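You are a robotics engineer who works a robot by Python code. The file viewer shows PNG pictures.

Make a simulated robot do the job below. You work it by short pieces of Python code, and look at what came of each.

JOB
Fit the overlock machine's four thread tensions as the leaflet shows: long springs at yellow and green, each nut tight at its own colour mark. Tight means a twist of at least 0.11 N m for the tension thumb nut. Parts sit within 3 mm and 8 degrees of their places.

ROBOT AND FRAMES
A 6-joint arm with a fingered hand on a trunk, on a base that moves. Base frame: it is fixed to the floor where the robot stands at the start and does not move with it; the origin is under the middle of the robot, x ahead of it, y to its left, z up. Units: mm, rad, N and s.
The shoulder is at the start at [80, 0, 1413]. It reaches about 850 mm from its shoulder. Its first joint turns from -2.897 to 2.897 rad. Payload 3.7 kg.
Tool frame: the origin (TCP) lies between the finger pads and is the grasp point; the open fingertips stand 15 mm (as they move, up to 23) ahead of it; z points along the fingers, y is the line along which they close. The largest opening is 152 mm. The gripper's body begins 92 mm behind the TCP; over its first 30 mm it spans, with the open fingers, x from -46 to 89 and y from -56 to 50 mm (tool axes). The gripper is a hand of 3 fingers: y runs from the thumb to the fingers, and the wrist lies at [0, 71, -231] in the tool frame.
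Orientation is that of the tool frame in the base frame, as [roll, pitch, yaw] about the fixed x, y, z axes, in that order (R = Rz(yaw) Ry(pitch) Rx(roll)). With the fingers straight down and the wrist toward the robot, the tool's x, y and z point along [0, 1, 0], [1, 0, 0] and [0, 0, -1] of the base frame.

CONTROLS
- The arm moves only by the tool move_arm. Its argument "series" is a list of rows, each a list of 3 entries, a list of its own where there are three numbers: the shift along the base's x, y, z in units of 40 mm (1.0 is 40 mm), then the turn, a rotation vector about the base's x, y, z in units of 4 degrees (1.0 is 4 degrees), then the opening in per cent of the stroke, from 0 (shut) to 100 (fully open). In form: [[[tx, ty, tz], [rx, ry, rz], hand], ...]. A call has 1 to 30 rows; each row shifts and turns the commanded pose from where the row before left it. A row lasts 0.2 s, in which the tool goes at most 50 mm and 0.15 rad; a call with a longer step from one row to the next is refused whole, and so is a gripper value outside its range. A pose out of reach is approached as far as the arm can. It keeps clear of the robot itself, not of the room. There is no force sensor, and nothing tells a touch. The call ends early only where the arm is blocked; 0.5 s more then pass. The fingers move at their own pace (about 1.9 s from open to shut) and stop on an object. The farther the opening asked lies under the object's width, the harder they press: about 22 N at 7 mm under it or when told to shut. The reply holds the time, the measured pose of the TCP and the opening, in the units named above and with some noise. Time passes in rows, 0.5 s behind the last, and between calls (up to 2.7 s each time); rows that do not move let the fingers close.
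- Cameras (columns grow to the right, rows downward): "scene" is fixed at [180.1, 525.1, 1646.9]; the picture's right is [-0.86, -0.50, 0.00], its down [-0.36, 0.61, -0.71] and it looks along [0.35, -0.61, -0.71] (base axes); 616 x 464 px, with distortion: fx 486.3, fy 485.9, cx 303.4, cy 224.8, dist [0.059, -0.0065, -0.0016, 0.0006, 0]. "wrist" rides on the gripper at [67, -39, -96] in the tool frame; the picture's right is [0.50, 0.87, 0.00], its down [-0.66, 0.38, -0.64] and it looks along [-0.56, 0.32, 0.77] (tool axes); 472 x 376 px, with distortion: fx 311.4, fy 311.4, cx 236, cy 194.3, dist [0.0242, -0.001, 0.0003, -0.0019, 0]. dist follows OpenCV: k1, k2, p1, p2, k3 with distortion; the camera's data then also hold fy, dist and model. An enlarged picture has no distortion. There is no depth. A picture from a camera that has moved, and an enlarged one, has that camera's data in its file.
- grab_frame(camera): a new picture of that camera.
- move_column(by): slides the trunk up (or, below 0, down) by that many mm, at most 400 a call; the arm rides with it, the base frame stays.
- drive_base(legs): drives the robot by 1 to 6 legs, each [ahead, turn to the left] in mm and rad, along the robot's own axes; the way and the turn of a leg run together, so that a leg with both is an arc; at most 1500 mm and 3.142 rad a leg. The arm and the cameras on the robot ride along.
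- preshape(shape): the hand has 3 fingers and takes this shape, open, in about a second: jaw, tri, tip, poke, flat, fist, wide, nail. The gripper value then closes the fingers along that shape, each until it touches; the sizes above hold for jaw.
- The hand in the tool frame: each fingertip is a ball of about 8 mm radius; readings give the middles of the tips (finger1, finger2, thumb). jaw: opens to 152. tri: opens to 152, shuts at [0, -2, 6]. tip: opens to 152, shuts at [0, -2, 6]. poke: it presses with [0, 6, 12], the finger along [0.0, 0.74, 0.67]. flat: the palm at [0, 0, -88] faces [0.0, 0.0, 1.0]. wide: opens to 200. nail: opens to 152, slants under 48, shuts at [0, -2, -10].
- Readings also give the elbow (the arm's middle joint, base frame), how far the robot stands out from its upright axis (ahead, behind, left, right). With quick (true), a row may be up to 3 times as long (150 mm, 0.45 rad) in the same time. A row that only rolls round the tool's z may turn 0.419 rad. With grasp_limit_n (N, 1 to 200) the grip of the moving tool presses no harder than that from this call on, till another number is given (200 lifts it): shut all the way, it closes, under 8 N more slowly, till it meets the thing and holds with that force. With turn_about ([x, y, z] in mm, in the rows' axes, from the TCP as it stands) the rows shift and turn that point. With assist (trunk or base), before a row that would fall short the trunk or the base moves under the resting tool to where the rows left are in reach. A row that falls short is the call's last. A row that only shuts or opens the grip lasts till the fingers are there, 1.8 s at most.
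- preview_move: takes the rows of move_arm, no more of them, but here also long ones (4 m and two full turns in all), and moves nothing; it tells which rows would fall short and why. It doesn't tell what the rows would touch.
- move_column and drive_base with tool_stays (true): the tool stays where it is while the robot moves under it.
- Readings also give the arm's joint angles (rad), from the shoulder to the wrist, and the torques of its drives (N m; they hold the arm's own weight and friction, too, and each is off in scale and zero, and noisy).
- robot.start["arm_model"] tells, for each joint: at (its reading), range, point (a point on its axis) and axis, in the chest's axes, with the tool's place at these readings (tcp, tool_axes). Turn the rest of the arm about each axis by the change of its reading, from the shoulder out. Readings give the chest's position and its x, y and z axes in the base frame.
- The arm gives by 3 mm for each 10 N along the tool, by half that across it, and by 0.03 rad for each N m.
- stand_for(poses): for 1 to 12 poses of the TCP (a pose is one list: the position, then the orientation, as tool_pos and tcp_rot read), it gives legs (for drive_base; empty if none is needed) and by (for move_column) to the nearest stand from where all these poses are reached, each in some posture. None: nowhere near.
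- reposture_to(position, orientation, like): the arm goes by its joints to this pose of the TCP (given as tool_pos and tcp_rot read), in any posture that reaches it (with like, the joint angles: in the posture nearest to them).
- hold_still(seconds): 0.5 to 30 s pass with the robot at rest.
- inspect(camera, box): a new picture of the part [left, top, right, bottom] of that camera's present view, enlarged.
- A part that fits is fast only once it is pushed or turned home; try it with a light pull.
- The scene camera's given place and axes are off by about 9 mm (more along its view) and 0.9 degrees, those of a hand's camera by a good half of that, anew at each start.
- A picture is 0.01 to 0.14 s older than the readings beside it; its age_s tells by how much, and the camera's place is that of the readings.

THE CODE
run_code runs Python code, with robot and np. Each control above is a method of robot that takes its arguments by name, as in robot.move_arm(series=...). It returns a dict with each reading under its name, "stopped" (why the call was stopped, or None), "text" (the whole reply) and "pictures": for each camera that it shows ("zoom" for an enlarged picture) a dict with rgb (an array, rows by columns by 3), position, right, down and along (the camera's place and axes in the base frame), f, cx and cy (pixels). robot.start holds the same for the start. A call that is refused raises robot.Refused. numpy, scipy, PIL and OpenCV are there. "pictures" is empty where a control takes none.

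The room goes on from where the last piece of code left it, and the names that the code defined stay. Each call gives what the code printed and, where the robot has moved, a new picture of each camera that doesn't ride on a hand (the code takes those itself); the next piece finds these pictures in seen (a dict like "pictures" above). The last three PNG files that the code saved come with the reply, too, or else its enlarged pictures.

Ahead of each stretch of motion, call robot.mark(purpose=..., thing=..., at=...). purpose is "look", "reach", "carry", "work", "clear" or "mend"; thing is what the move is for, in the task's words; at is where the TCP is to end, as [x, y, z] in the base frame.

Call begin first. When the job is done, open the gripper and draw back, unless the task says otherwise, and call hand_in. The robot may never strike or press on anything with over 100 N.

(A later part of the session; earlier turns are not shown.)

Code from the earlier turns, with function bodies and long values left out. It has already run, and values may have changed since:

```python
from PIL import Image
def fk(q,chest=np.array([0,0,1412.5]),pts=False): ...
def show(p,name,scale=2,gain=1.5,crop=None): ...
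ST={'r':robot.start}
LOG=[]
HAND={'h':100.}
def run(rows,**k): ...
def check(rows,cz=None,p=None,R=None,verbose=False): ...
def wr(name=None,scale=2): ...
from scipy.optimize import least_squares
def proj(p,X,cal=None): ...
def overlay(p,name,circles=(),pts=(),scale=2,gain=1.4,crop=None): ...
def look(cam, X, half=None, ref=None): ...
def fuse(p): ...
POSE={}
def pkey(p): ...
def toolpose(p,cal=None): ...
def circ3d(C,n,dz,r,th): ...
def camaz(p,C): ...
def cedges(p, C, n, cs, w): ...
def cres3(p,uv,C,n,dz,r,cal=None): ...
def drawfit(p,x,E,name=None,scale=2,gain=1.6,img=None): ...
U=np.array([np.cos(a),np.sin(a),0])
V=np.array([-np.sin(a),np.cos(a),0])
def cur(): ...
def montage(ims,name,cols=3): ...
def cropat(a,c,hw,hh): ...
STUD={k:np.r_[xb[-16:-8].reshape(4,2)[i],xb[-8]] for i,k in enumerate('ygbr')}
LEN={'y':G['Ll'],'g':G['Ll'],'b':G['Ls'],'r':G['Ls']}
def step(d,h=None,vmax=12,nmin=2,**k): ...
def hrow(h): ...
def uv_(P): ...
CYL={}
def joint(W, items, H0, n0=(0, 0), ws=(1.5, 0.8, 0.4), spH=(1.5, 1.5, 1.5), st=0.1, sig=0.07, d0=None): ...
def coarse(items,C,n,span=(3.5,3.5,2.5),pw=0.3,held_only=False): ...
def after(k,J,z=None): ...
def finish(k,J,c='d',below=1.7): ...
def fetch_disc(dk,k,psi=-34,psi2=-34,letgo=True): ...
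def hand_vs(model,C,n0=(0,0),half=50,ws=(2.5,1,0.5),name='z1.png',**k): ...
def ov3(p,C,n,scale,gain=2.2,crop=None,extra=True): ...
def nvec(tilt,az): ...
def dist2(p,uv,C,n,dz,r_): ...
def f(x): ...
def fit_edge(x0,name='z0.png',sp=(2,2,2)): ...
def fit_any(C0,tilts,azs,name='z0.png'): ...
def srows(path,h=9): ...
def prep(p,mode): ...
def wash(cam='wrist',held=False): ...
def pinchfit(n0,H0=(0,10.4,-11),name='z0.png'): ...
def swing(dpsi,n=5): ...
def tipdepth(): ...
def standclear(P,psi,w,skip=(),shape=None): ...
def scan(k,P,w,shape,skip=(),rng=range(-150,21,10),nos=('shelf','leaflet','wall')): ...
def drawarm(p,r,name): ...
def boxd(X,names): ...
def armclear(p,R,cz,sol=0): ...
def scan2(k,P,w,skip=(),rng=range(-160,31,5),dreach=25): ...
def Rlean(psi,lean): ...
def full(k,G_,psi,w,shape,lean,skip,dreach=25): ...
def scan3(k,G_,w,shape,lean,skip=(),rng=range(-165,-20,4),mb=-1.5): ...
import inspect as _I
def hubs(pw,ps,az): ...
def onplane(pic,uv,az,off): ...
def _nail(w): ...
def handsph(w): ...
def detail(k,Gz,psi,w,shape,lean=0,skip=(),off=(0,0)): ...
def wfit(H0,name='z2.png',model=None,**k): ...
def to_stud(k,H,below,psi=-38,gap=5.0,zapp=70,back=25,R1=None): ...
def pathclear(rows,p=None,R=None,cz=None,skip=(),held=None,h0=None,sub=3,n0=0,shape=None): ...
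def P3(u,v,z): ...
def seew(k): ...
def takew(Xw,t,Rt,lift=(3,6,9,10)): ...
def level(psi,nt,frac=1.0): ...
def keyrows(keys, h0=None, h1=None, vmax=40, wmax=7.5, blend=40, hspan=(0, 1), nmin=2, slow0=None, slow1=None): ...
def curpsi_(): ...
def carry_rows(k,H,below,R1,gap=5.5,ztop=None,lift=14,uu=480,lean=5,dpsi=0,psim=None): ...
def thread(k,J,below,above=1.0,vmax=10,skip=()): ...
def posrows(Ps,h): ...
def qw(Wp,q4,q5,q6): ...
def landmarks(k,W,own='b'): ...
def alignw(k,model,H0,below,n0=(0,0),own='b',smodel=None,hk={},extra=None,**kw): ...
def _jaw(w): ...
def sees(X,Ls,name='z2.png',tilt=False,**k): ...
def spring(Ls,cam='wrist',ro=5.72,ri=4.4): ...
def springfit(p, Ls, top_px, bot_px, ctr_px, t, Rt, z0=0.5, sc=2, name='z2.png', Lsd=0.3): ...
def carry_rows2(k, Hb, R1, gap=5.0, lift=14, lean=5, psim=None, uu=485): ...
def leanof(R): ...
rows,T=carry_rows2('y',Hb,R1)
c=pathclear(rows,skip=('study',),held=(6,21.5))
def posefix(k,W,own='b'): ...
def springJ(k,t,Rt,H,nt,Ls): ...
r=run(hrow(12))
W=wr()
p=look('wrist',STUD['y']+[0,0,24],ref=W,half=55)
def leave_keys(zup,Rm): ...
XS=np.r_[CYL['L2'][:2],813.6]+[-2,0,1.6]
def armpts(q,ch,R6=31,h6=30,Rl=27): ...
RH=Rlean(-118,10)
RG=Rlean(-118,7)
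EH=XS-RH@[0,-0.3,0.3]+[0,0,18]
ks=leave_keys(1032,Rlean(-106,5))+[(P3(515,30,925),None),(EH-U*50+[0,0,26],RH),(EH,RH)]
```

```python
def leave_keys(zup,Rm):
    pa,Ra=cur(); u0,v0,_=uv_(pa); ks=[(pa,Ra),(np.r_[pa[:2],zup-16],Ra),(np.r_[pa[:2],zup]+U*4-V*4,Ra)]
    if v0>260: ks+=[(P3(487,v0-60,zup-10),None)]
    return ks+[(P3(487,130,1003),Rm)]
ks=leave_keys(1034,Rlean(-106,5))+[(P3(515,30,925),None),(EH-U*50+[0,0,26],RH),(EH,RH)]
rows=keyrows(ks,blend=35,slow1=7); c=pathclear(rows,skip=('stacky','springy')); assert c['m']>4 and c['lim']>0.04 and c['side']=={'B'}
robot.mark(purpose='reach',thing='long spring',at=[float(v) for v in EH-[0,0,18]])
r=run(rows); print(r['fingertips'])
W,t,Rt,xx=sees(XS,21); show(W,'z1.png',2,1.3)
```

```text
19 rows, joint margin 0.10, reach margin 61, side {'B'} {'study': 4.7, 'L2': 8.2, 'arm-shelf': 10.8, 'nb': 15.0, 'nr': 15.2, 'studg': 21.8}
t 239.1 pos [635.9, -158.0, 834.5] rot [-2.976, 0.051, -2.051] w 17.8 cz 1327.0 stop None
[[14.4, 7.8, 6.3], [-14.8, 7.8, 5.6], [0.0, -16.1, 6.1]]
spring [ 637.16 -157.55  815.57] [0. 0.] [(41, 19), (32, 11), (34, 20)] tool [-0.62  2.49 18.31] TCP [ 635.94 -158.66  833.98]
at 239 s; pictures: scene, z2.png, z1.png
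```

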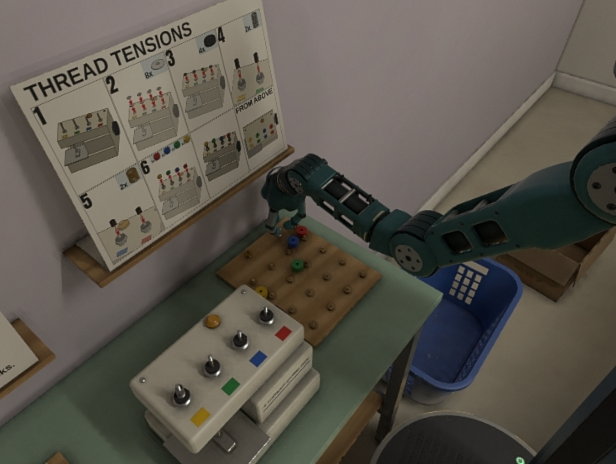

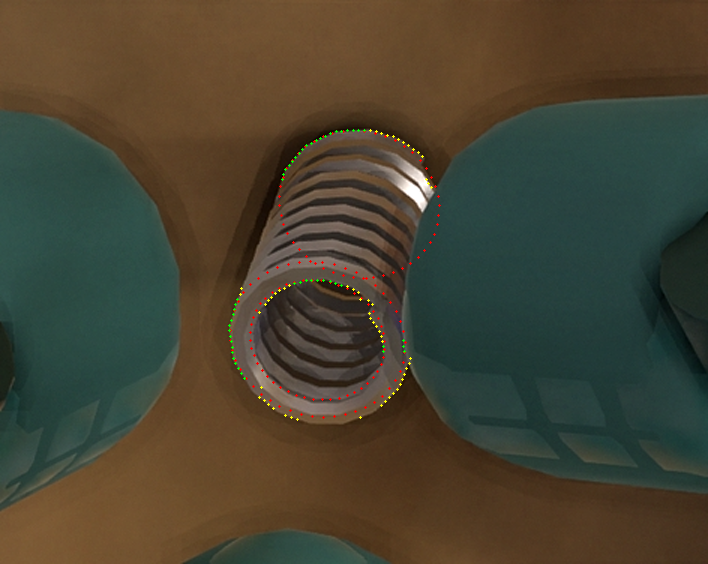

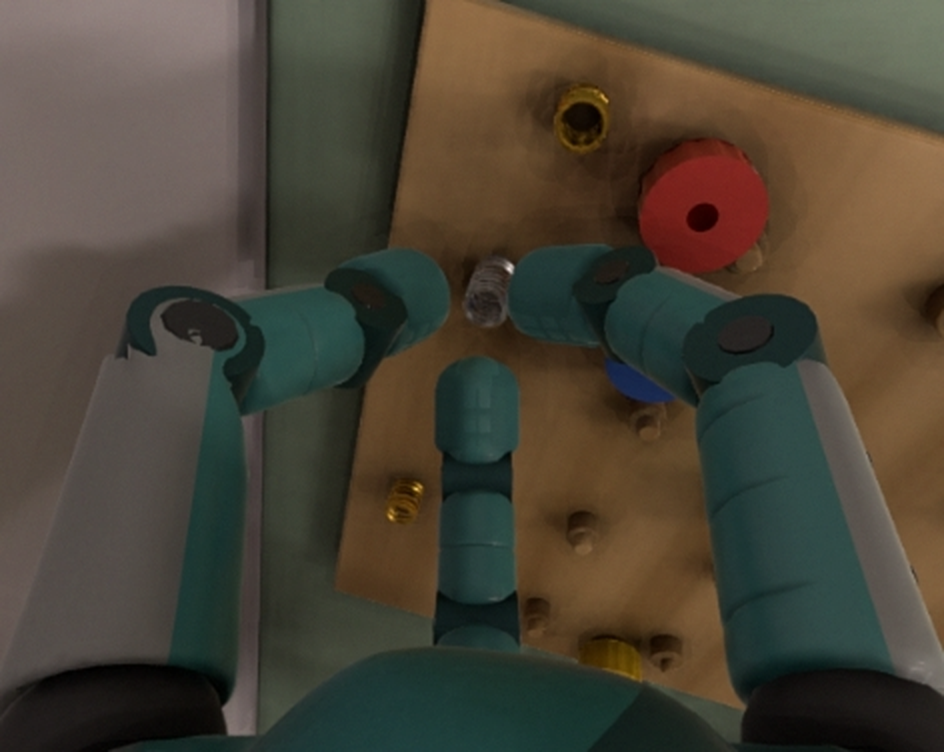

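```python
HG=np.array([-0.2,0.1,6.0])
def lower_on(Xtop,depth,RG,t,Rt,skip):
    Pg=Xtop-[0,0,depth]-RG@HG; Pm=Xtop+[0,0,7]-Rt@HG
    rows=keyrows([(t,Rt),(Pm,Rt),(Pg,RG)],blend=2,slow0=4,slow1=4,vmax=6); c=pathclear(rows,t,Rt,skip=skip); assert c['m']>1.5
    return run(rows)
def gripoff(xx,depth,t,Rt): 
    d=xx[:3]-[0,0,depth]-(t+Rt@HG); print(' grip offset',d); return d
r=lower_on(xx[:3],5.7,RG,t,Rt,('L2',))
W,t,Rt,x2=sees(xx[:3],21); d=gripoff(x2,5.7,t,Rt)
```

```text
4 rows, joint margin 0.17, reach margin 44, side {'B'} {'nr': 3.5, 'arm-shelf': 10.9, 'nb': 11.5, 'S2': 16.7, 'pin4': 21.7, 'wall': 22.4}
t 240.3 pos [637.3, -157.2, 816.0] rot [-3.026, 0.039, -2.063] w 17.8 cz 1327.0 stop None
spring [ 636.83 -158.59  816.3 ] [-0.  0.] [(56, 25), (33, 8), (41, 22)] tool [ 0.61 -0.55 -1.06] TCP [ 636.76 -157.81  815.2 ]
 grip offset [-0.65 -0.89  1.35]
at 240 s; pictures: scene, z2.png
```

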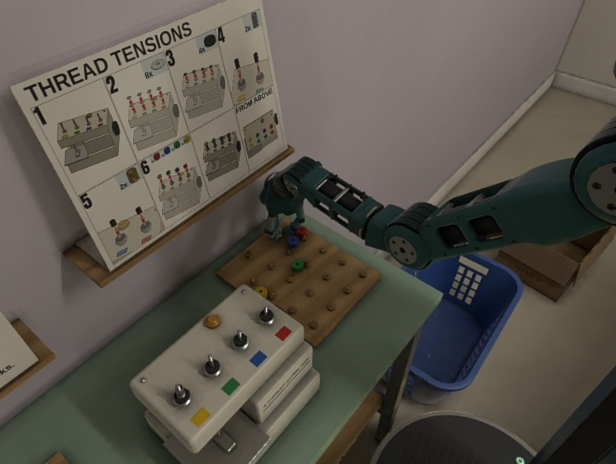

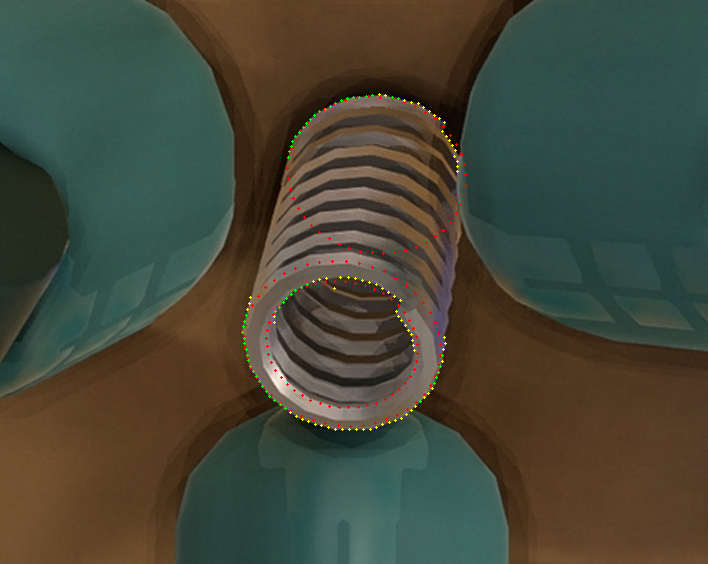

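```python
r=run(step([-0.6,-0.5,0],nmin=1)+hrow(HAND['h'])+hrow(0)*4,grasp_limit_n=5); print(r['fingertips']); assert 8<r['gripper_width']<12
robot.mark(purpose='carry',thing='long spring',at=[float(v) for v in np.r_[STUD['g'][:2],992]])
pa,Ra=cur(); rows=keyrows([(pa,Ra),(pa+[0,0,4],Ra),(pa+[0,0,16],Rlean(-118,9.5))],blend=2,slow0=3,slow1=5,vmax=7); c=pathclear(rows,skip=('L2',)); assert c['m']>2
r=run(rows); print(r['fingertips'])
W=wr(); t,Rt=toolpose(W); p=look('wrist',t+Rt@[0,0,10],ref=W,half=45); show(p,'z1.png',2,1.6)
```

```text
t 242.0 pos [637.0, -157.3, 816.3] rot [-3.026, 0.039, -2.063] w 10.5 cz 1327.0 stop None
[[9.0, 5.0, 5.3], [-9.7, 5.2, 6.2], [0.4, -13.6, 4.7]]
  3 rows, joint margin 0.18, reach margin 45, side {'B'} {'arm-shelf': 9.6, 'nr': 11.1, 'nb': 14.6, 'S2': 22.2, 'wall': 25.8, 'arm-leaflet': 26.7}
t 243.1 pos [635.7, -156.3, 830.2] rot [-2.982, 0.05, -2.052] w 9.6 cz 1327.0 stop None
[[9.0, 5.0, 5.3], [-10.9, 6.4, 6.4], [0.4, -13.6, 4.7]]
at 243 s; pictures: scene, z1.png
```

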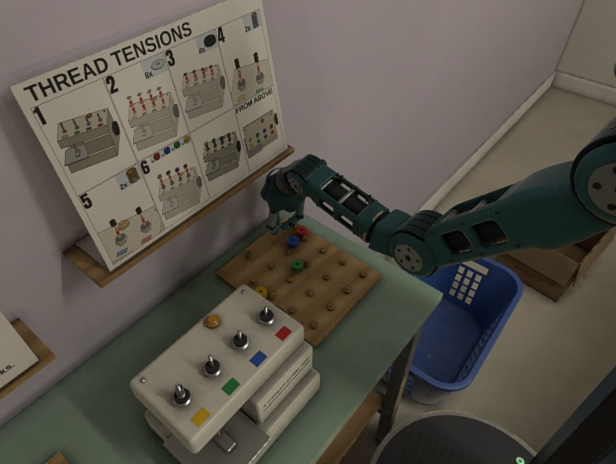

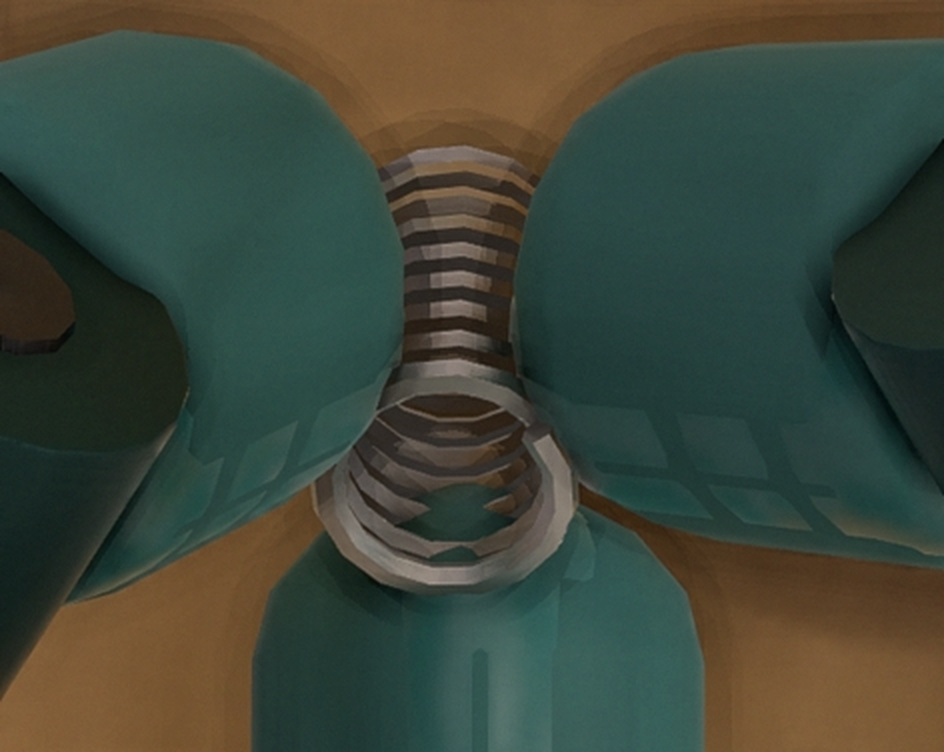

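```python
def springfit(p,Ls,top_px,bot_px,ctr_px,t,Rt,z0=0.5,sc=2,name='z2.png',end=0):
    # top/bot: outer corners at one azimuth; end: degrees by which the top wire end lies to the right of them
    f=lambda q:np.array(q)/sc-(0.5-0.5/sc); dt=-1.3*(((360-end)%360)/360); db=-Ls+1.3*((end%360)/360)
    s=least_squares(lambda x:proj(p,t+Rt@np.r_[x,z0+0.9])[0]-f(ctr_px),[0,0]); C0=t+Rt@np.r_[s.x,z0]
    M=spring(Ls)[:1]; x=np.r_[C0,0,0,camaz(p,C0)]; x0=x.copy()
    for w in (0.7,0.45):
        uv=cedges(p,x[:3],[x[3],x[4],1],M[0],w)
        def res(x):
            n=[x[3],x[4],1]; e=cres3(p,uv,x[:3],n,M[0]['dz'],M[0]['r'])/0.15
            return np.r_[0.4*np.sign(e)*np.sqrt(np.log1p(e*e)),(proj(p,circ3d(x[:3],n,dt,5.72,np.array([x[5]])))[0]-f(top_px))/1.5,(proj(p,circ3d(x[:3],n,db,5.72,np.array([x[5]])))[0]-f(bot_px))/1.5,(x[2]-x0[2])/0.6]
        s=least_squares(res,x,x_scale=[1,1,1,.05,.05,.1]); x=s.x
    a=drawfit(p,x[:5],[(p,M[0],uv),(p,spring(Ls)[2],uv[:0])],name,scale=1.3)
    n=np.r_[x[3:5],1]; n/=np.linalg.norm(n)
    print('top in tool',Rt.T@(x[:3]-t),'bottom',Rt.T@(x[:3]-n*Ls-t),'tilt',np.degrees(x[3:5]),'res',s.fun[-5:],len(uv),(np.abs(s.fun[:-5])<0.4).sum())
    return Rt.T@(x[:3]-t),Rt.T@n,x
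H,nt,x=springfit(p,21,(455,377),(464,146),(446,485),t,Rt,z0=-0.2,end=50)
Hb=H-nt*21; R1=level(-99,nt); print(Hb,leanof(R1)); CYL.pop('L2')
rows,T=carry_rows2('g',Hb,R1,lift=8,lean=6); c=pathclear(rows,skip=('studg',),held=(6,21.5)); print(check(rows).round(2))
```

```text
top in tool [-0.43 -1.4  -0.35] bottom [-0.24 -0.99 20.65] tilt [-8.24  1.64] res [-0.02  0.42 -0.02  0.23  0.24] 43 38
[-0.24 -0.99 20.65] 1.1032228014695955
  18 rows, joint margin -0.02, reach margin 64, side {'B'} {'arm-shelf': 12.6, 'nr': 16.2, 'nb': 17.2, 'shelf': 25.2, 'S2': 27.2, 'arm-leaflet': 29.7}
[ 0.16  0.14  0.09  0.03 -0.02 -0.01  0.03  0.07  0.1   0.12  0.16  0.19  0.18  0.18  0.16  0.13  0.12  0.14]
at 243 s; pictures: z2.png
```

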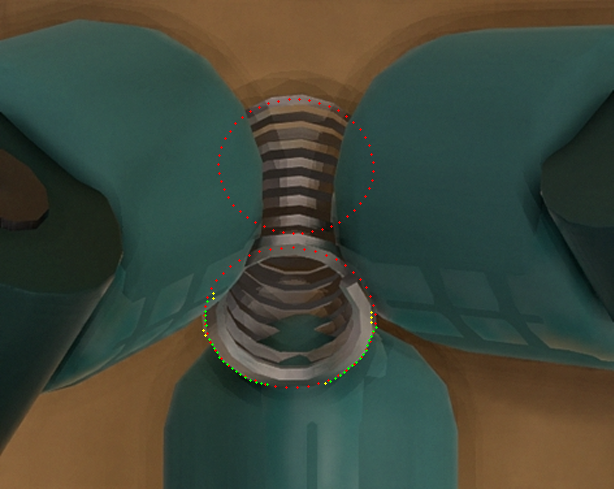

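```python
exec(_I.getsource(carry_rows2).replace('min(v0,70)','min(max(v0+45,0),70)').replace('pa-U*45+[0,0,lift+18]','pa-U*45+V*(12 if v0<0 else 0)+[0,0,lift+18]'))
rows,T=carry_rows2('g',Hb,R1,lift=8,lean=6,psim=-110); c=pathclear(rows,skip=('studg',),held=(6,21.5)); print(check(rows).round(2)); assert c['m']>8 and c['lim']>0.04 and c['side']=={'B'}
r=run(rows); print(r['fingertips']); assert 8<r['gripper_width']<12
W=wr(); t,Rt=posefix('g',W); p=look('wrist',t+Rt@[0,0,12],ref=W,half=45); show(p,'z1.png',2,1.2)
J=springJ('g',t,Rt,H,nt,21)
ps=look('scene',t+Rt@[0,0,20]); a=overlay(ps,None,[(J['C']-J['n']*0.6,5.7),(J['C']-J['n']*20.4,5.7),(STUD['g']+[0,0,LEN['g']],2)],scale=4,gain=1.4); Image.fromarray(cropat(a,proj(ps,J['C']-[0,0,10])[0]*4,300,300)).save('z2.png')
```

```text
17 rows, joint margin 0.09, reach margin 64, side {'B'} {'arm-shelf': 12.6, 'nr': 16.5, 'nb': 17.0, 'shelf': 25.2, 'S2': 27.6, 'arm-leaflet': 29.7}
[0.17 0.16 0.14 0.12 0.1  0.1  0.14 0.16 0.19 0.19 0.18 0.17 0.18 0.16 0.13 0.12 0.14]
t 247.0 pos [486.8, 267.3, 1028.3] rot [-3.119, 0.014, -1.73] w 9.6 cz 1327.0 stop None
[[10.1, 6.9, 6.0], [-10.9, 6.4, 6.4], [-0.2, -13.0, 5.8]]
 pose fix [ 0.93  0.53  0.1  -0.16  0.54  0.21] [('wb', 14, 11), ('wt', 22, 22), ('wb', 6, 3), ('wt', 22, 22)]
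 to tip [-0.75  0.32 -6.69] tilt [-0.21 -0.25]
at 247 s; pictures: scene, z0.png, z1.png, z2.png
```

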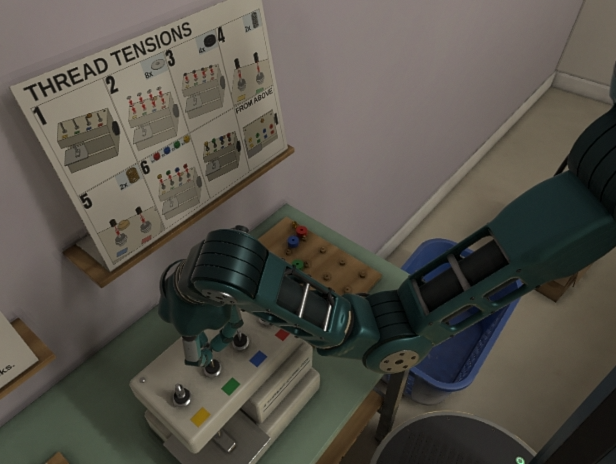

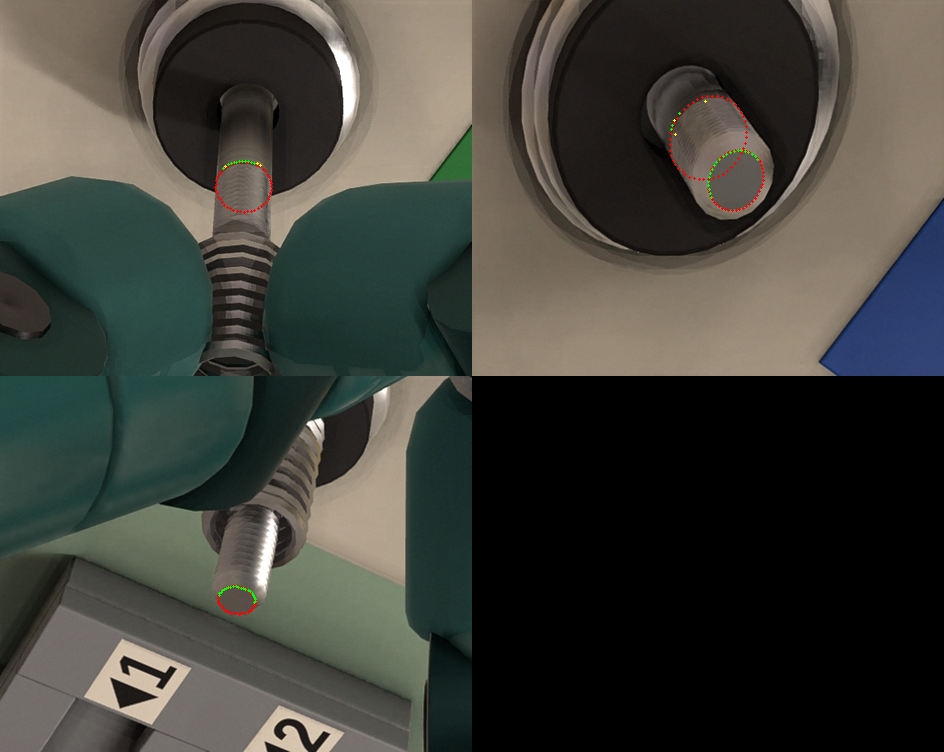

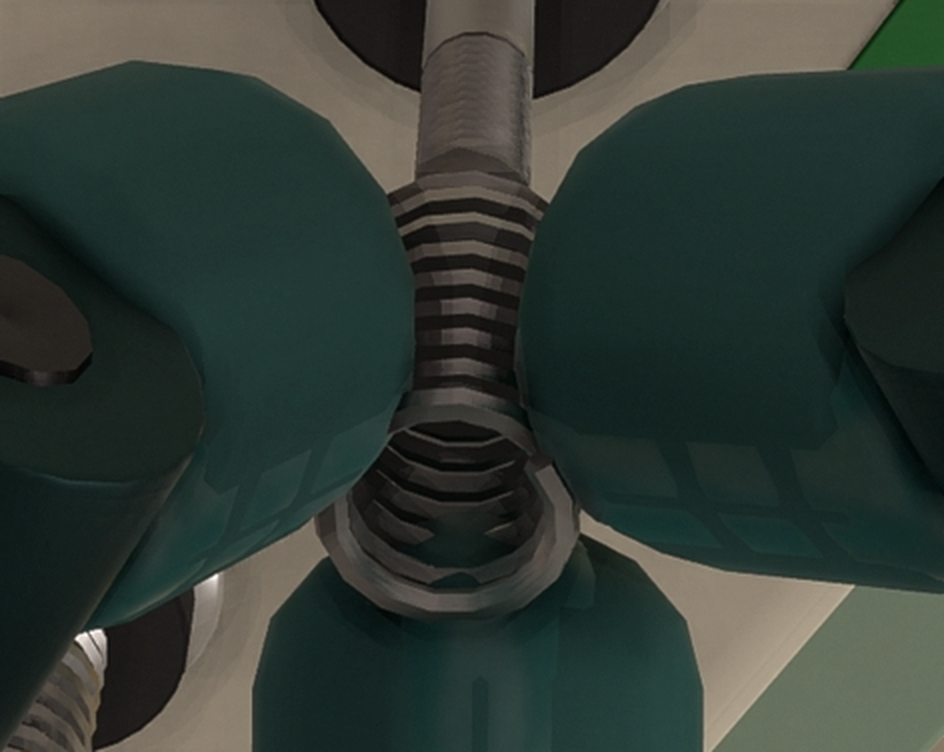

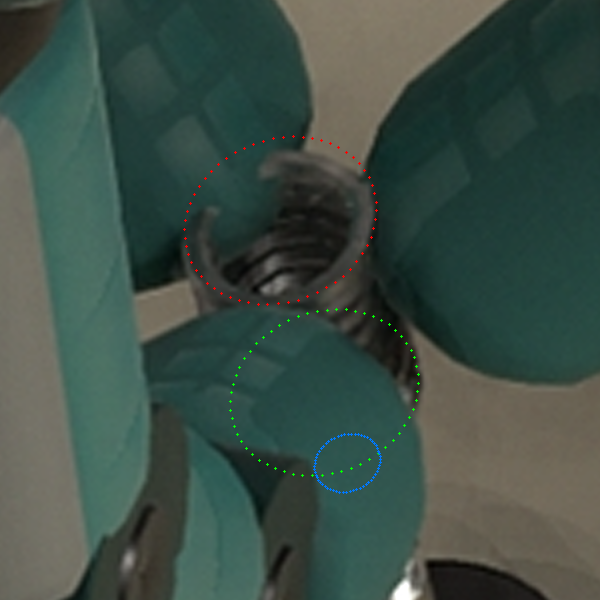

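```python
H,nt,x=springfit(p,21,(461,405),(474,171),(448,512),t,Rt,z0=0.0,end=50)
J=springJ('g',t,Rt,H,nt,21); J['off'][:2]-=J['n'][:2]*21*0.4; assert np.linalg.norm(J['off'][:2])<2
finish('g',J,'L',21.0); print(ST['r']['fingertips'])
```

```text
top in tool [-0.48 -1.31 -0.29] bottom [ 0.02 -0.8  20.69] tilt [0.19 0.54] res [-0.08  0.57 -0.    0.31  0.49] 43 36
 to tip [-0.51  0.55 -6.63] tilt [0.19 0.54]
 lower by -37.2 ends 1.0 over the seat
  7 rows, joint margin 0.14, reach margin 163, side {'B'} {'studb': 22.2, 'springy': 23.0, 'study': 23.1, 'head': 24.3, 'stackb': 25.4, 'stacky': 26.8}
t 248.9 pos [486.8, 267.4, 989.7] rot [-3.119, 0.016, -1.73] w 9.6 cz 1327.0 stop None
 TCP [486.7  266.85 990.29] w 9.6
[[10.1, 6.9, 6.0], [-10.9, 6.4, 6.4], [-0.2, -13.0, 5.8]]
at 249 s; pictures: scene, z2.png, z1.png
```

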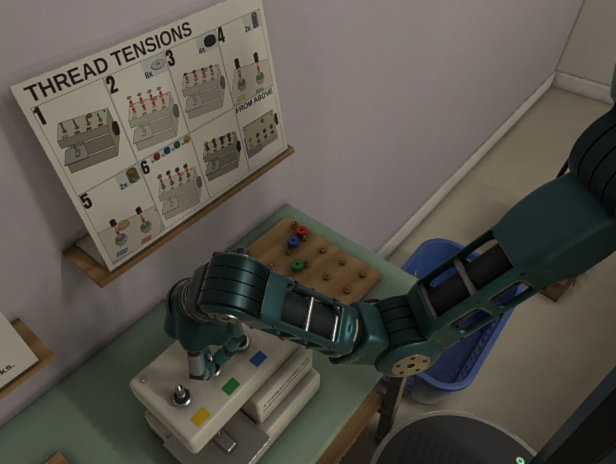

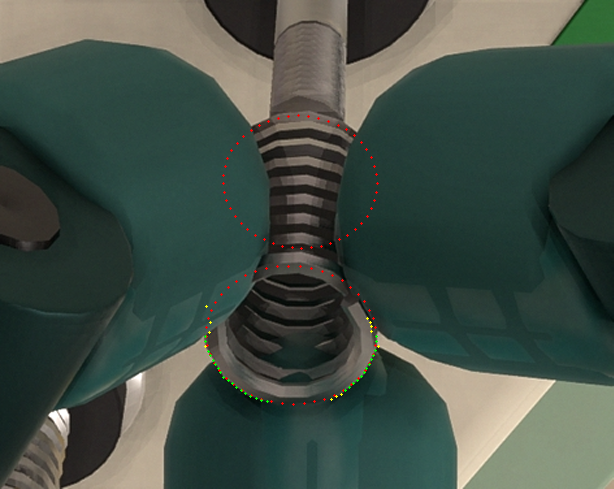

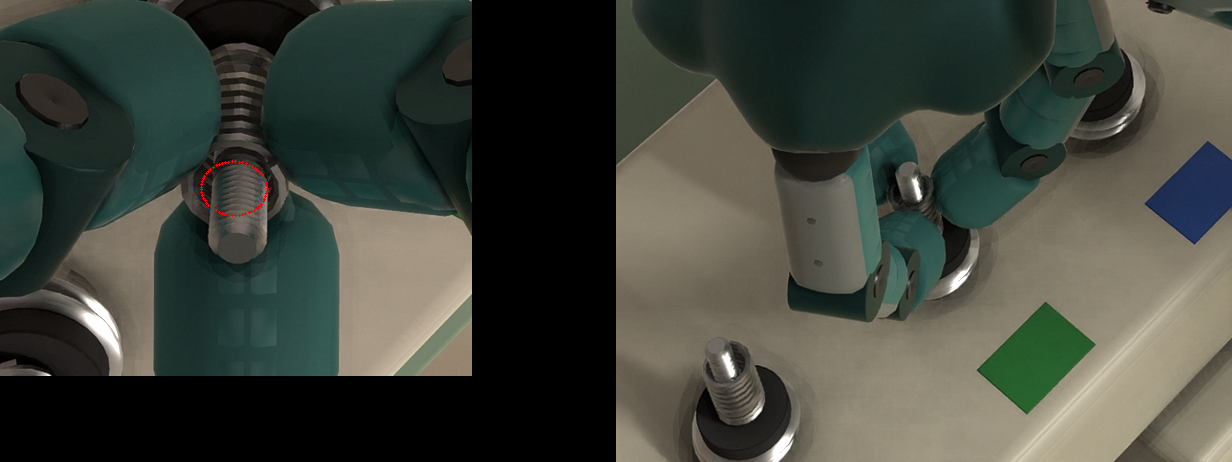

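```python
robot.mark(purpose='clear',thing='long spring',at=[float(v) for v in cur()[0]])
r=run(hrow(12)); print(r['fingertips'])
W=wr(); p=look('wrist',STUD['g']+[0,0,24],ref=W,half=55); show(p,'z0.png',1.0,1.5)
CYL['springg']=(STUD['g'][0],STUD['g'][1],6,990.6)
XS=np.r_[CYL['S1'][:2],806.6]+[-1.5,0,1.6]
for psi,ln in ((-112,6),(-112,8),(-112,11),(-108,11)):
    Rr=Rlean(psi,ln); print(psi,ln); pathclear(hrow(12),XS-[0,0,4.8]-Rr@HG,Rr,skip=('S1',)); pathclear(hrow(12),XS+[0,0,12]-Rr@HG,Rr,skip=('S1',))
```

```text
t 249.9 pos [487.2, 266.5, 988.9] rot [-3.122, 0.013, -1.732] w 17.4 cz 1327.0 stop None
[[13.9, 8.8, 6.0], [-14.0, 7.9, 6.3], [0.9, -16.6, 5.2]]
-112 6
  1 rows, joint margin 0.32, reach margin 30, side {'B'} {'arm-shelf': 8.5, 'wall': 11.6, 'arm-leaflet': 25.5, 'peg6': 32.4, 'pin6': 32.6, 'pin5': 42.8}
  1 rows, joint margin 0.29, reach margin 39, side {'B'} {'arm-shelf': 0.0, 'wall': 11.6, 'arm-leaflet': 13.8, 'pin6': 40.2, 'peg6': 40.6, 'shelf': 41.5}
-112 8
  1 rows, joint margin 0.33, reach margin 35, side {'B'} {'wall': 13.5, 'arm-shelf': 14.7, 'peg6': 31.6, 'pin6': 31.8, 'arm-leaflet': 31.8, 'pin5': 41.4}
  1 rows, joint margin 0.30, reach margin 44, side {'B'} {'arm-shelf': 3.2, 'wall': 13.5, 'arm-leaflet': 19.7, 'pin6': 39.5, 'peg6': 40.2, 'shelf': 42.0}
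-112 11
  1 rows, joint margin 0.35, reach margin 42, side {'B'} {'wall': 16.5, 'arm-shelf': 23.7, 'peg6': 30.4, 'pin6': 30.7, 'pin5': 38.7, 'peg5': 40.9}
  1 rows, joint margin 0.32, reach margin 51, side {'B'} {'arm-shelf': 13.8, 'wall': 16.5, 'arm-leaflet': 28.9, 'pin6': 38.1, 'peg6': 39.5, 'shelf': 43.1}
-108 11
  1 rows, joint margin 0.23, reach margin 43, side {'B'} {'wall': 16.0, 'arm-shelf': 24.4, 'peg6': 32.6, 'pin6': 33.0, 'pin5': 39.3, 'peg7': 39.4}
  1 rows, joint margin 0.21, reach margin 52, side {'B'} {'arm-shelf': 14.1, 'wall': 16.0, 'arm-leaflet': 29.6, 'pin6': 40.2, 'peg6': 41.0, 'shelf': 43.1}
at 250 s; pictures: scene, z0.png
```

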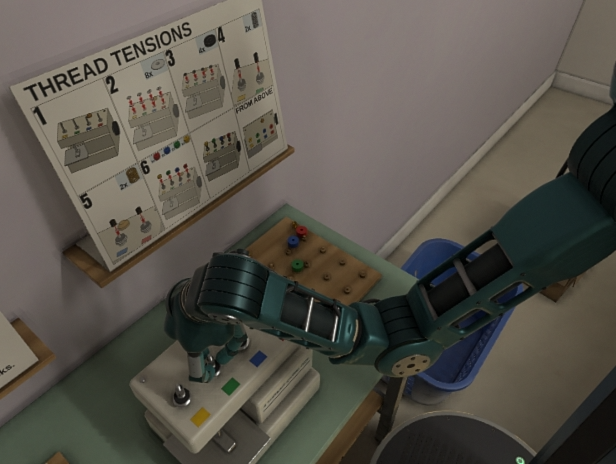

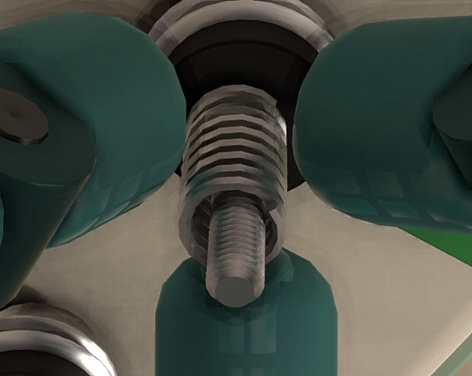

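```python
RH=Rlean(-110,11); RG=Rlean(-110,6.5); EH=XS+[0,0,12]-RH@HG
ks=leave_keys(1034,Rlean(-104,5))+[(P3(515,75,925),None),(EH-U*55+[0,0,26],RH),(EH,RH)]
rows=keyrows(ks,blend=35,slow1=7); c=pathclear(rows,skip=('stackg','springg')); assert c['m']>4 and c['lim']>0.04 and c['side']=={'B'}
robot.mark(purpose='reach',thing='short spring',at=[float(v) for v in EH-[0,0,17]])
r=run(rows); print(r['fingertips'])
W,t,Rt,xx=sees(XS,14); show(W,'z1.png',2,1.3)
```

```text
17 rows, joint margin 0.10, reach margin 52, side {'B'} {'studg': 4.1, 'S1': 8.0, 'arm-shelf': 14.0, 'wall': 16.2, 'studb': 21.9, 'study': 23.8}
t 253.7 pos [661.1, -64.9, 827.8] rot [-2.956, 0.023, -1.915] w 19.0 cz 1327.0 stop None
[[14.8, 7.9, 5.4], [-14.7, 8.4, 5.6], [0.2, -18.5, 5.8]]
spring [663.32 -63.93 807.85] [-0.  0.] [(55, 21), (33, 19), (37, 27)] tool [-2.3   2.11 19.32] TCP [660.98 -66.04 827.17]
at 254 s; pictures: scene, z2.png, z1.png
```

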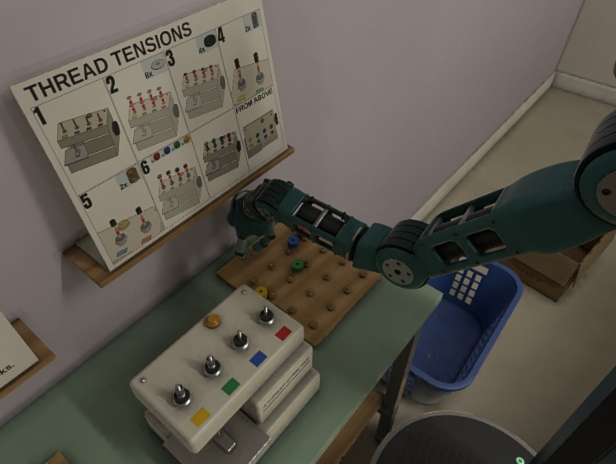

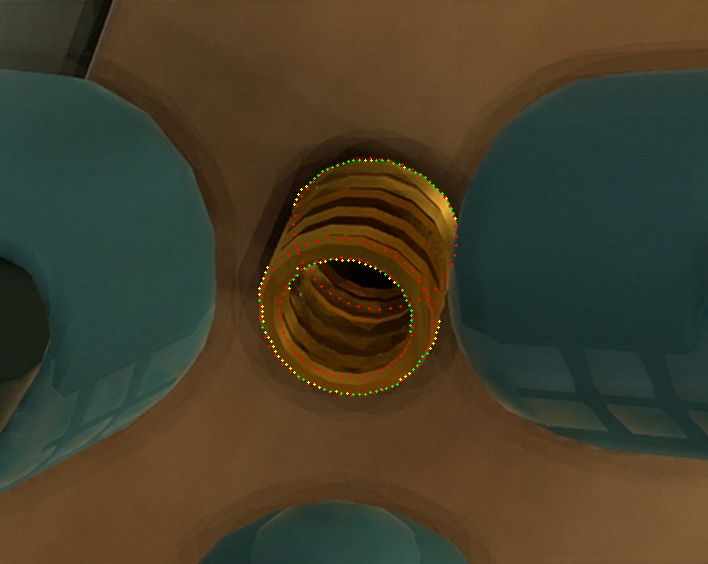

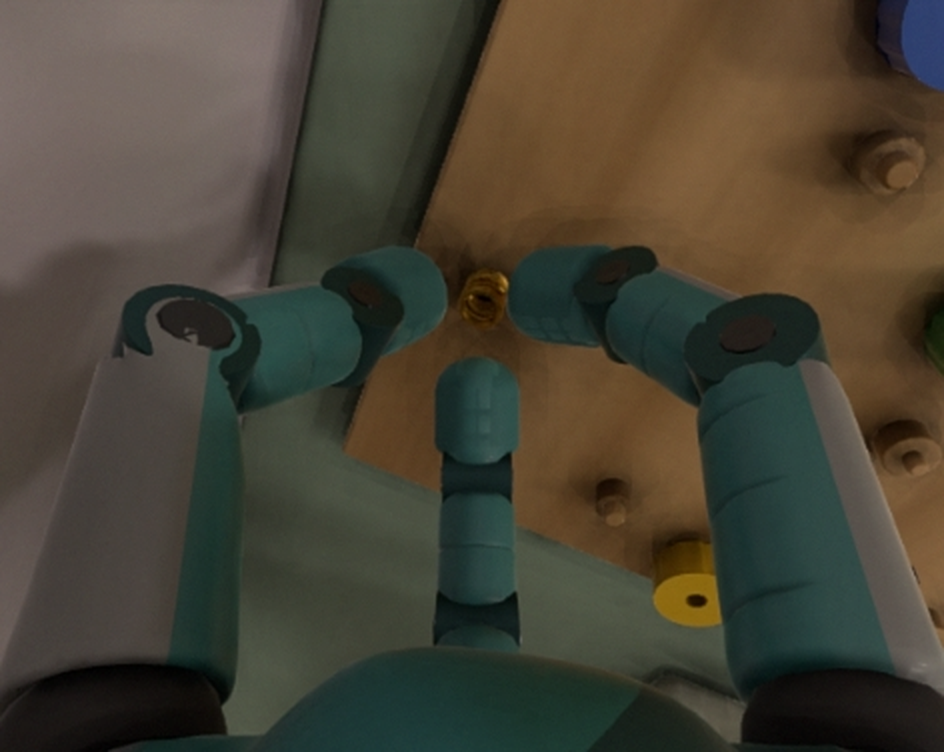

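```python
HG=np.array([-0.2,-0.3,6.0])
r=lower_on(xx[:3],5.0,RG,t,Rt,('S1',))
W,t,Rt,x2=sees(xx[:3],14); d=gripoff(x2,5.0,t,Rt)
```

```text
4 rows, joint margin 0.25, reach margin 32, side {'B'} {'arm-shelf': 11.4, 'wall': 12.3, 'arm-leaflet': 28.3, 'peg6': 32.2, 'pin6': 32.5, 'peg7': 40.9}
t 255.0 pos [662.5, -61.2, 809.3] rot [-3.021, 0.024, -1.915] w 19.5 cz 1327.0 stop None
spring [663.21 -62.95 807.59] [-0.  0.] [(55, 34), (32, 16), (43, 16)] tool [ 0.92 -0.62  1.26] TCP [662.79 -61.85 808.78]
 grip offset [-0.66 -1.08 -0.28]
at 255 s; pictures: scene, z2.png
```

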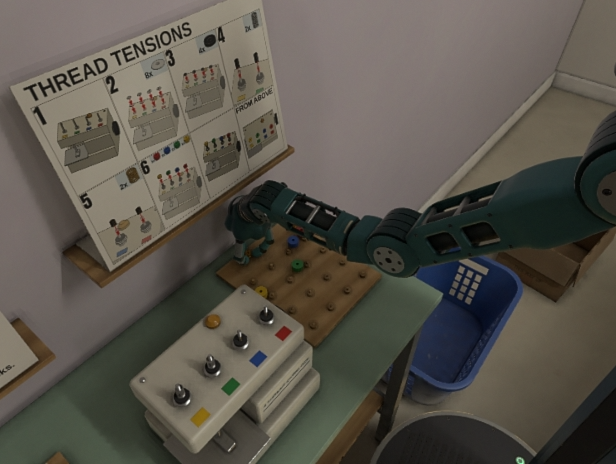

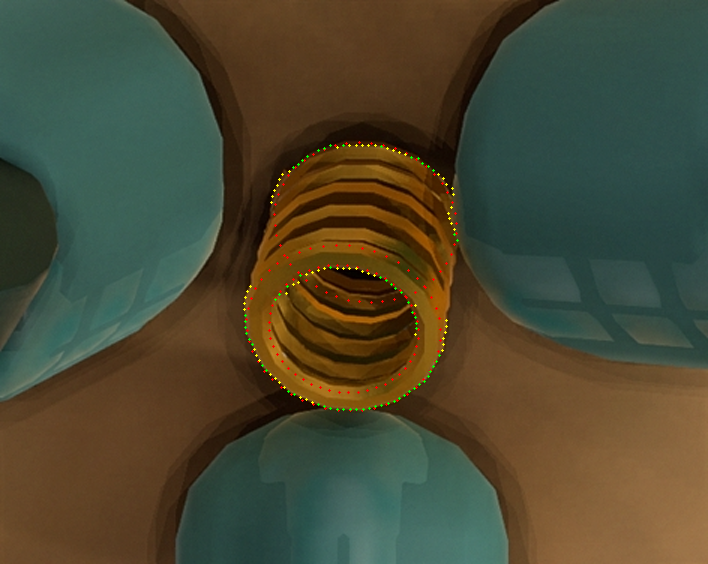

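```python
r=run(step([-0.6,-0.9,-0.3],nmin=1)+hrow(HAND['h'])+hrow(0)*4,grasp_limit_n=5); print(r['fingertips']); assert 8<r['gripper_width']<12
robot.mark(purpose='carry',thing='short spring',at=[float(v) for v in np.r_[STUD['b'][:2],986]])
pa,Ra=cur(); rows=keyrows([(pa,Ra),(pa+[0,0,4],Ra),(pa+[0,0,16]-U*3,Rlean(-110,10))],blend=2,slow0=3,slow1=5,vmax=7); c=pathclear(rows,skip=('S1',)); assert c['m']>4
r=run(rows); print(r['fingertips'])
W=wr(); t,Rt=toolpose(W); p=look('wrist',t+Rt@[0,0,8],ref=W,half=45); show(p,'z1.png',2,1.8)
```

```text
t 257.0 pos [662.1, -63.4, 808.4] rot [-3.025, 0.021, -1.916] w 11.4 cz 1327.0 stop None
[[10.6, 6.0, 6.1], [-10.5, 6.6, 4.5], [0.3, -13.0, 5.4]]
  3 rows, joint margin 0.26, reach margin 34, side {'B'} {'arm-shelf': 9.9, 'wall': 16.8, 'arm-leaflet': 27.0, 'peg6': 35.4, 'pin6': 35.6, 'shelf': 44.4}
t 258.1 pos [658.6, -62.3, 823.9] rot [-2.966, 0.024, -1.92] w 11.1 cz 1327.0 stop None
[[10.6, 6.0, 6.1], [-10.5, 6.6, 4.5], [0.3, -13.0, 5.4]]
at 258 s; pictures: scene, z1.png
```

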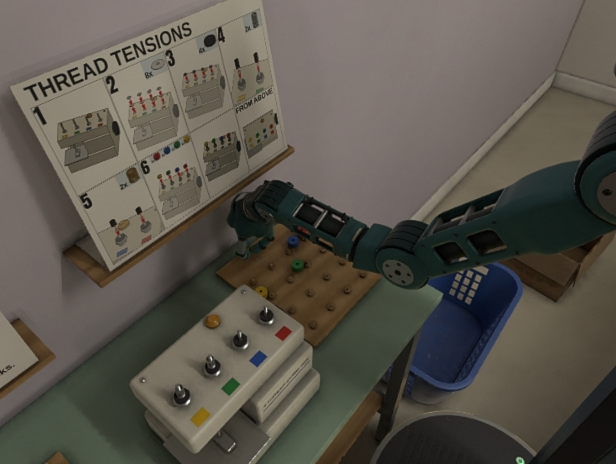

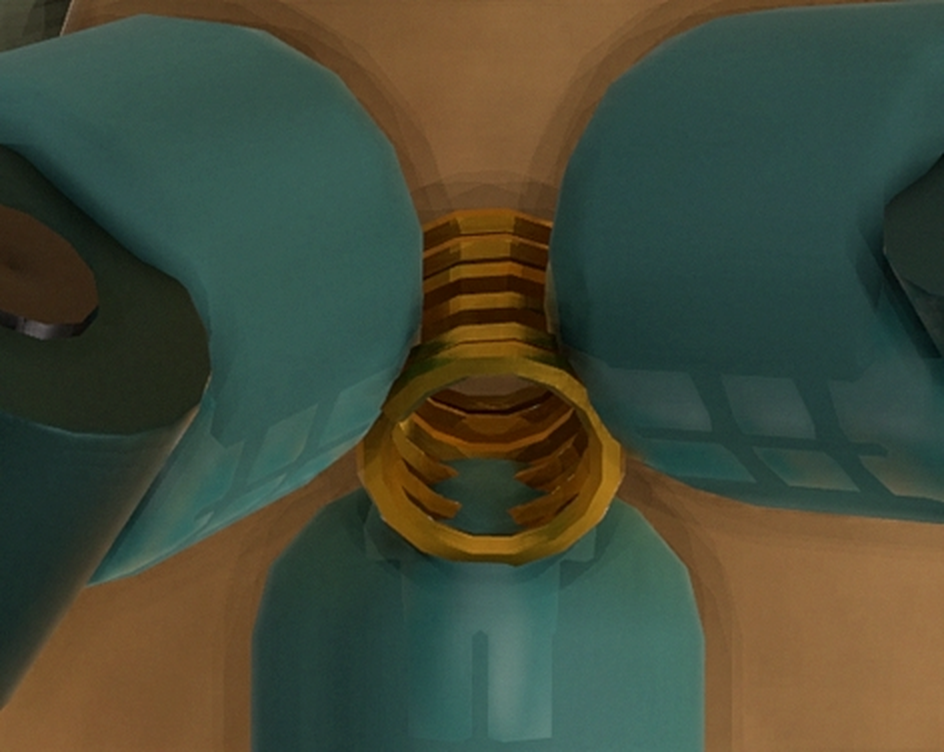

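```python
H,nt,x=springfit(p,14,(483,355),(486,208),(490,458),t,Rt,z0=1.0,end=308)
Hb=H-nt*14; R1=level(-99,nt,0.6); print(Hb,leanof(R1)); CYL.pop('S1')
rows,T=carry_rows2('b',Hb,R1,lift=8,lean=6,psim=-105); c=pathclear(rows,skip=('studb',),held=(6,15.5)); print(check(rows).round(2)); assert c['m']>8 and c['lim']>0.03 and c['side']=={'B'}
r=run(rows); print(r['fingertips']); assert 8<r['gripper_width']<12.5
def atstud(k,H,nt,Ls):
    global W,t,Rt,p
    W=wr(); t,Rt=posefix(k,W); p=look('wrist',t+Rt@[0,0,12],ref=W,half=45); J=springJ(k,t,Rt,H,nt,Ls)
    overlay(p,'z1.png',[(J['C']-J['n']*0.7,5.7),(J['C']-J['n']*(Ls-0.6),5.7)],scale=2,gain=1.3)
    ps=look('scene',t+Rt@[0,0,20]); a=overlay(ps,None,[(J['C']-J['n']*0.6,5.7),(J['C']-J['n']*(Ls-0.6),5.7),(STUD[k]+[0,0,LEN[k]],2)],scale=4,gain=1.4); Image.fromarray(cropat(a,proj(ps,J['C']-[0,0,10])[0]*4,300,300)).save('z2.png'); return J
J=atstud('b',H,nt,14)
```

```text
top in tool [0.22 0.57 0.71] bottom [-0.03  0.99 14.7 ] tilt [-8.73  0.49] res [ 0.08  0.54 -0.03  0.53  0.47] 55 53
[-0.03  0.99 14.7 ] 1.0389124554704792
  15 rows, joint margin 0.09, reach margin 56, side {'B'} {'arm-shelf': 15.3, 'studr': 22.9, 'wall': 23.1, 'pin6': 26.8, 'stackb': 27.8, 'shelf': 28.4}
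[0.25 0.23 0.19 0.16 0.13 0.12 0.12 0.13 0.15 0.18 0.17 0.14 0.1  0.09 0.11]
t 261.4 pos [477.4, 209.0, 1013.2] rot [-3.125, -0.008, -1.734] w 10.1 cz 1327.0 stop None
[[10.6, 6.0, 6.1], [-9.9, 6.1, 5.5], [-0.2, -12.1, 5.0]]
 pose fix [ 1.34  1.06  0.24 -0.61 -0.15 -0.92] [('wb', 15, 15), ('wt', 14, 4), ('wb', 8, 4), ('wt', 15, 6), ('wt', 22, 21)]
 to tip [-0.51 -0.78 -4.02] tilt [ 0.69 -0.76]
at 261 s; pictures: scene, z0.png, z1.png, z2.png
```

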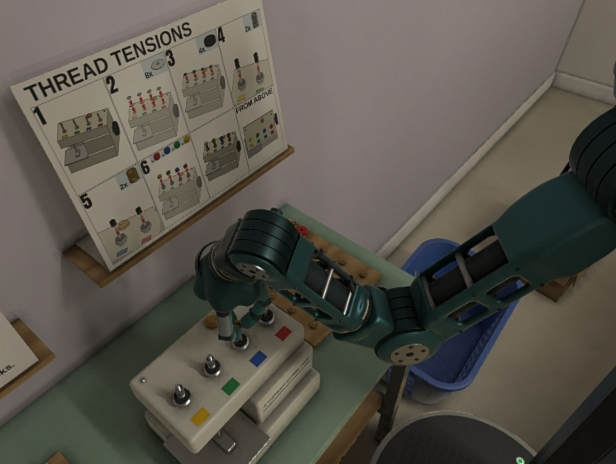

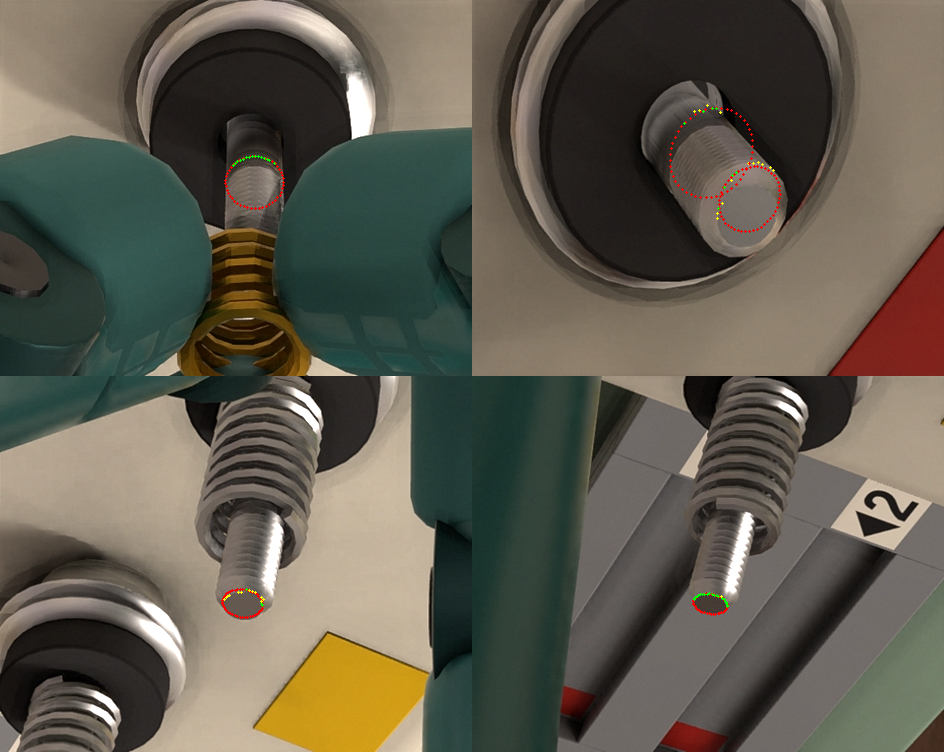

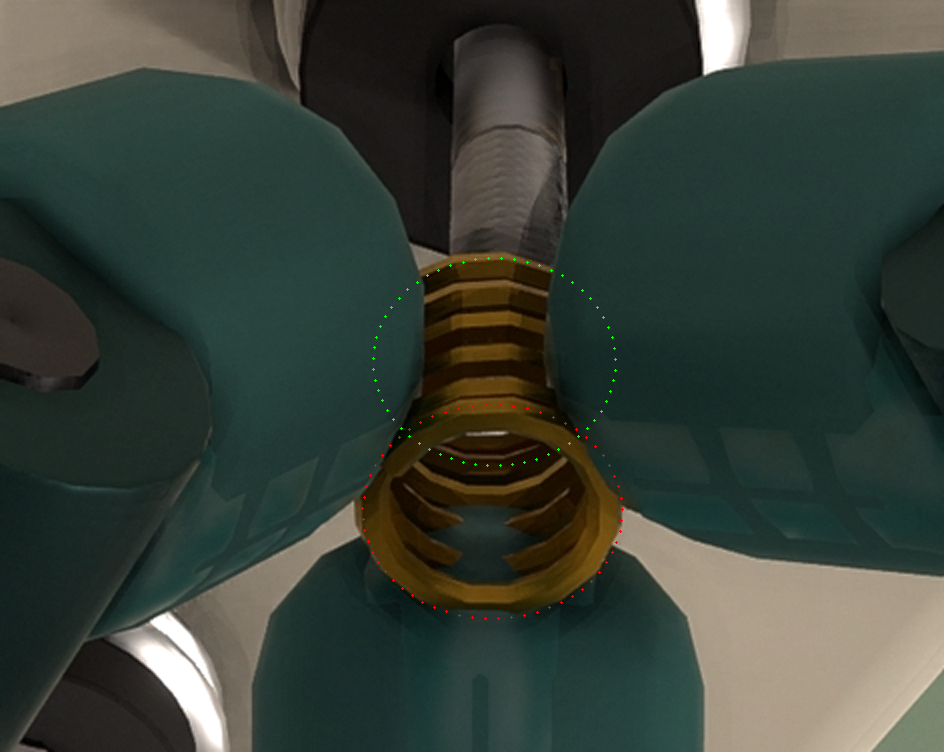

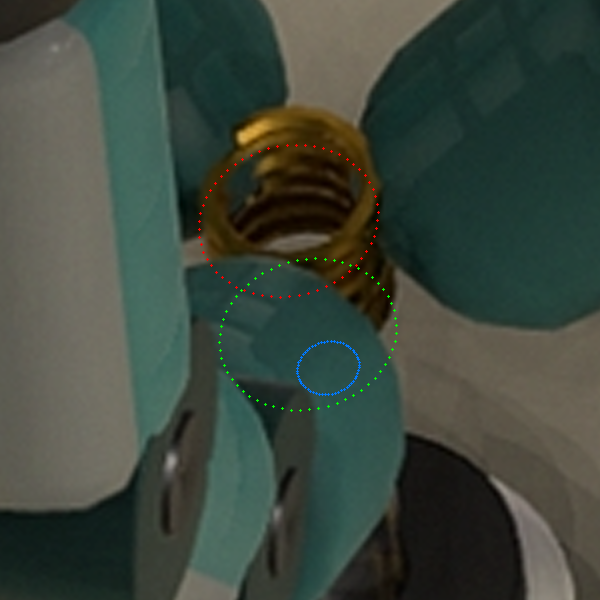

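```python
def posefix(k,W,own='b'):
    base=fuse(W); POSE[pkey(W)]=base; t,Rt=toolpose(W); items=landmarks(k,W,own); best=None
    for d0 in [coarse(items,t,[0,0,1.])]+[np.array([x_,y_,z_]) for x_ in (0.3,1.3) for y_ in (-1,0,1) for z_ in (-0.3,0.8)]:
        POSE[pkey(W)]=base; J=joint(W,items,np.zeros(3),d0=d0,ws=(0.8,0.5,0.35)); sc=sum(i[2] for i in J['info'])
        if best is None or sc>best[0]: best=(sc,J,POSE[pkey(W)])
        if sc>0.93*sum(i[1] for i in J['info']) and min(i[1] for i in J['info'])>12: break
    J=best[1]; POSE[pkey(W)]=best[2]; montage(J['ims'],'z0.png',2)
    print(' pose fix',J['d'],J['info']); return toolpose(W)
J=atstud('b',H,nt,14)
```

```text
pose fix [ 1.24  1.16 -0.07  1.25 -0.59 -1.67] [('wb', 16, 16), ('wt', 15, 7), ('wb', 12, 8), ('wt', 16, 3), ('wt', 22, 21)]
 to tip [-0.42 -0.92 -3.71] tilt [ 0.66 -0.86]
at 261 s; pictures: z0.png, z1.png, z2.png
```

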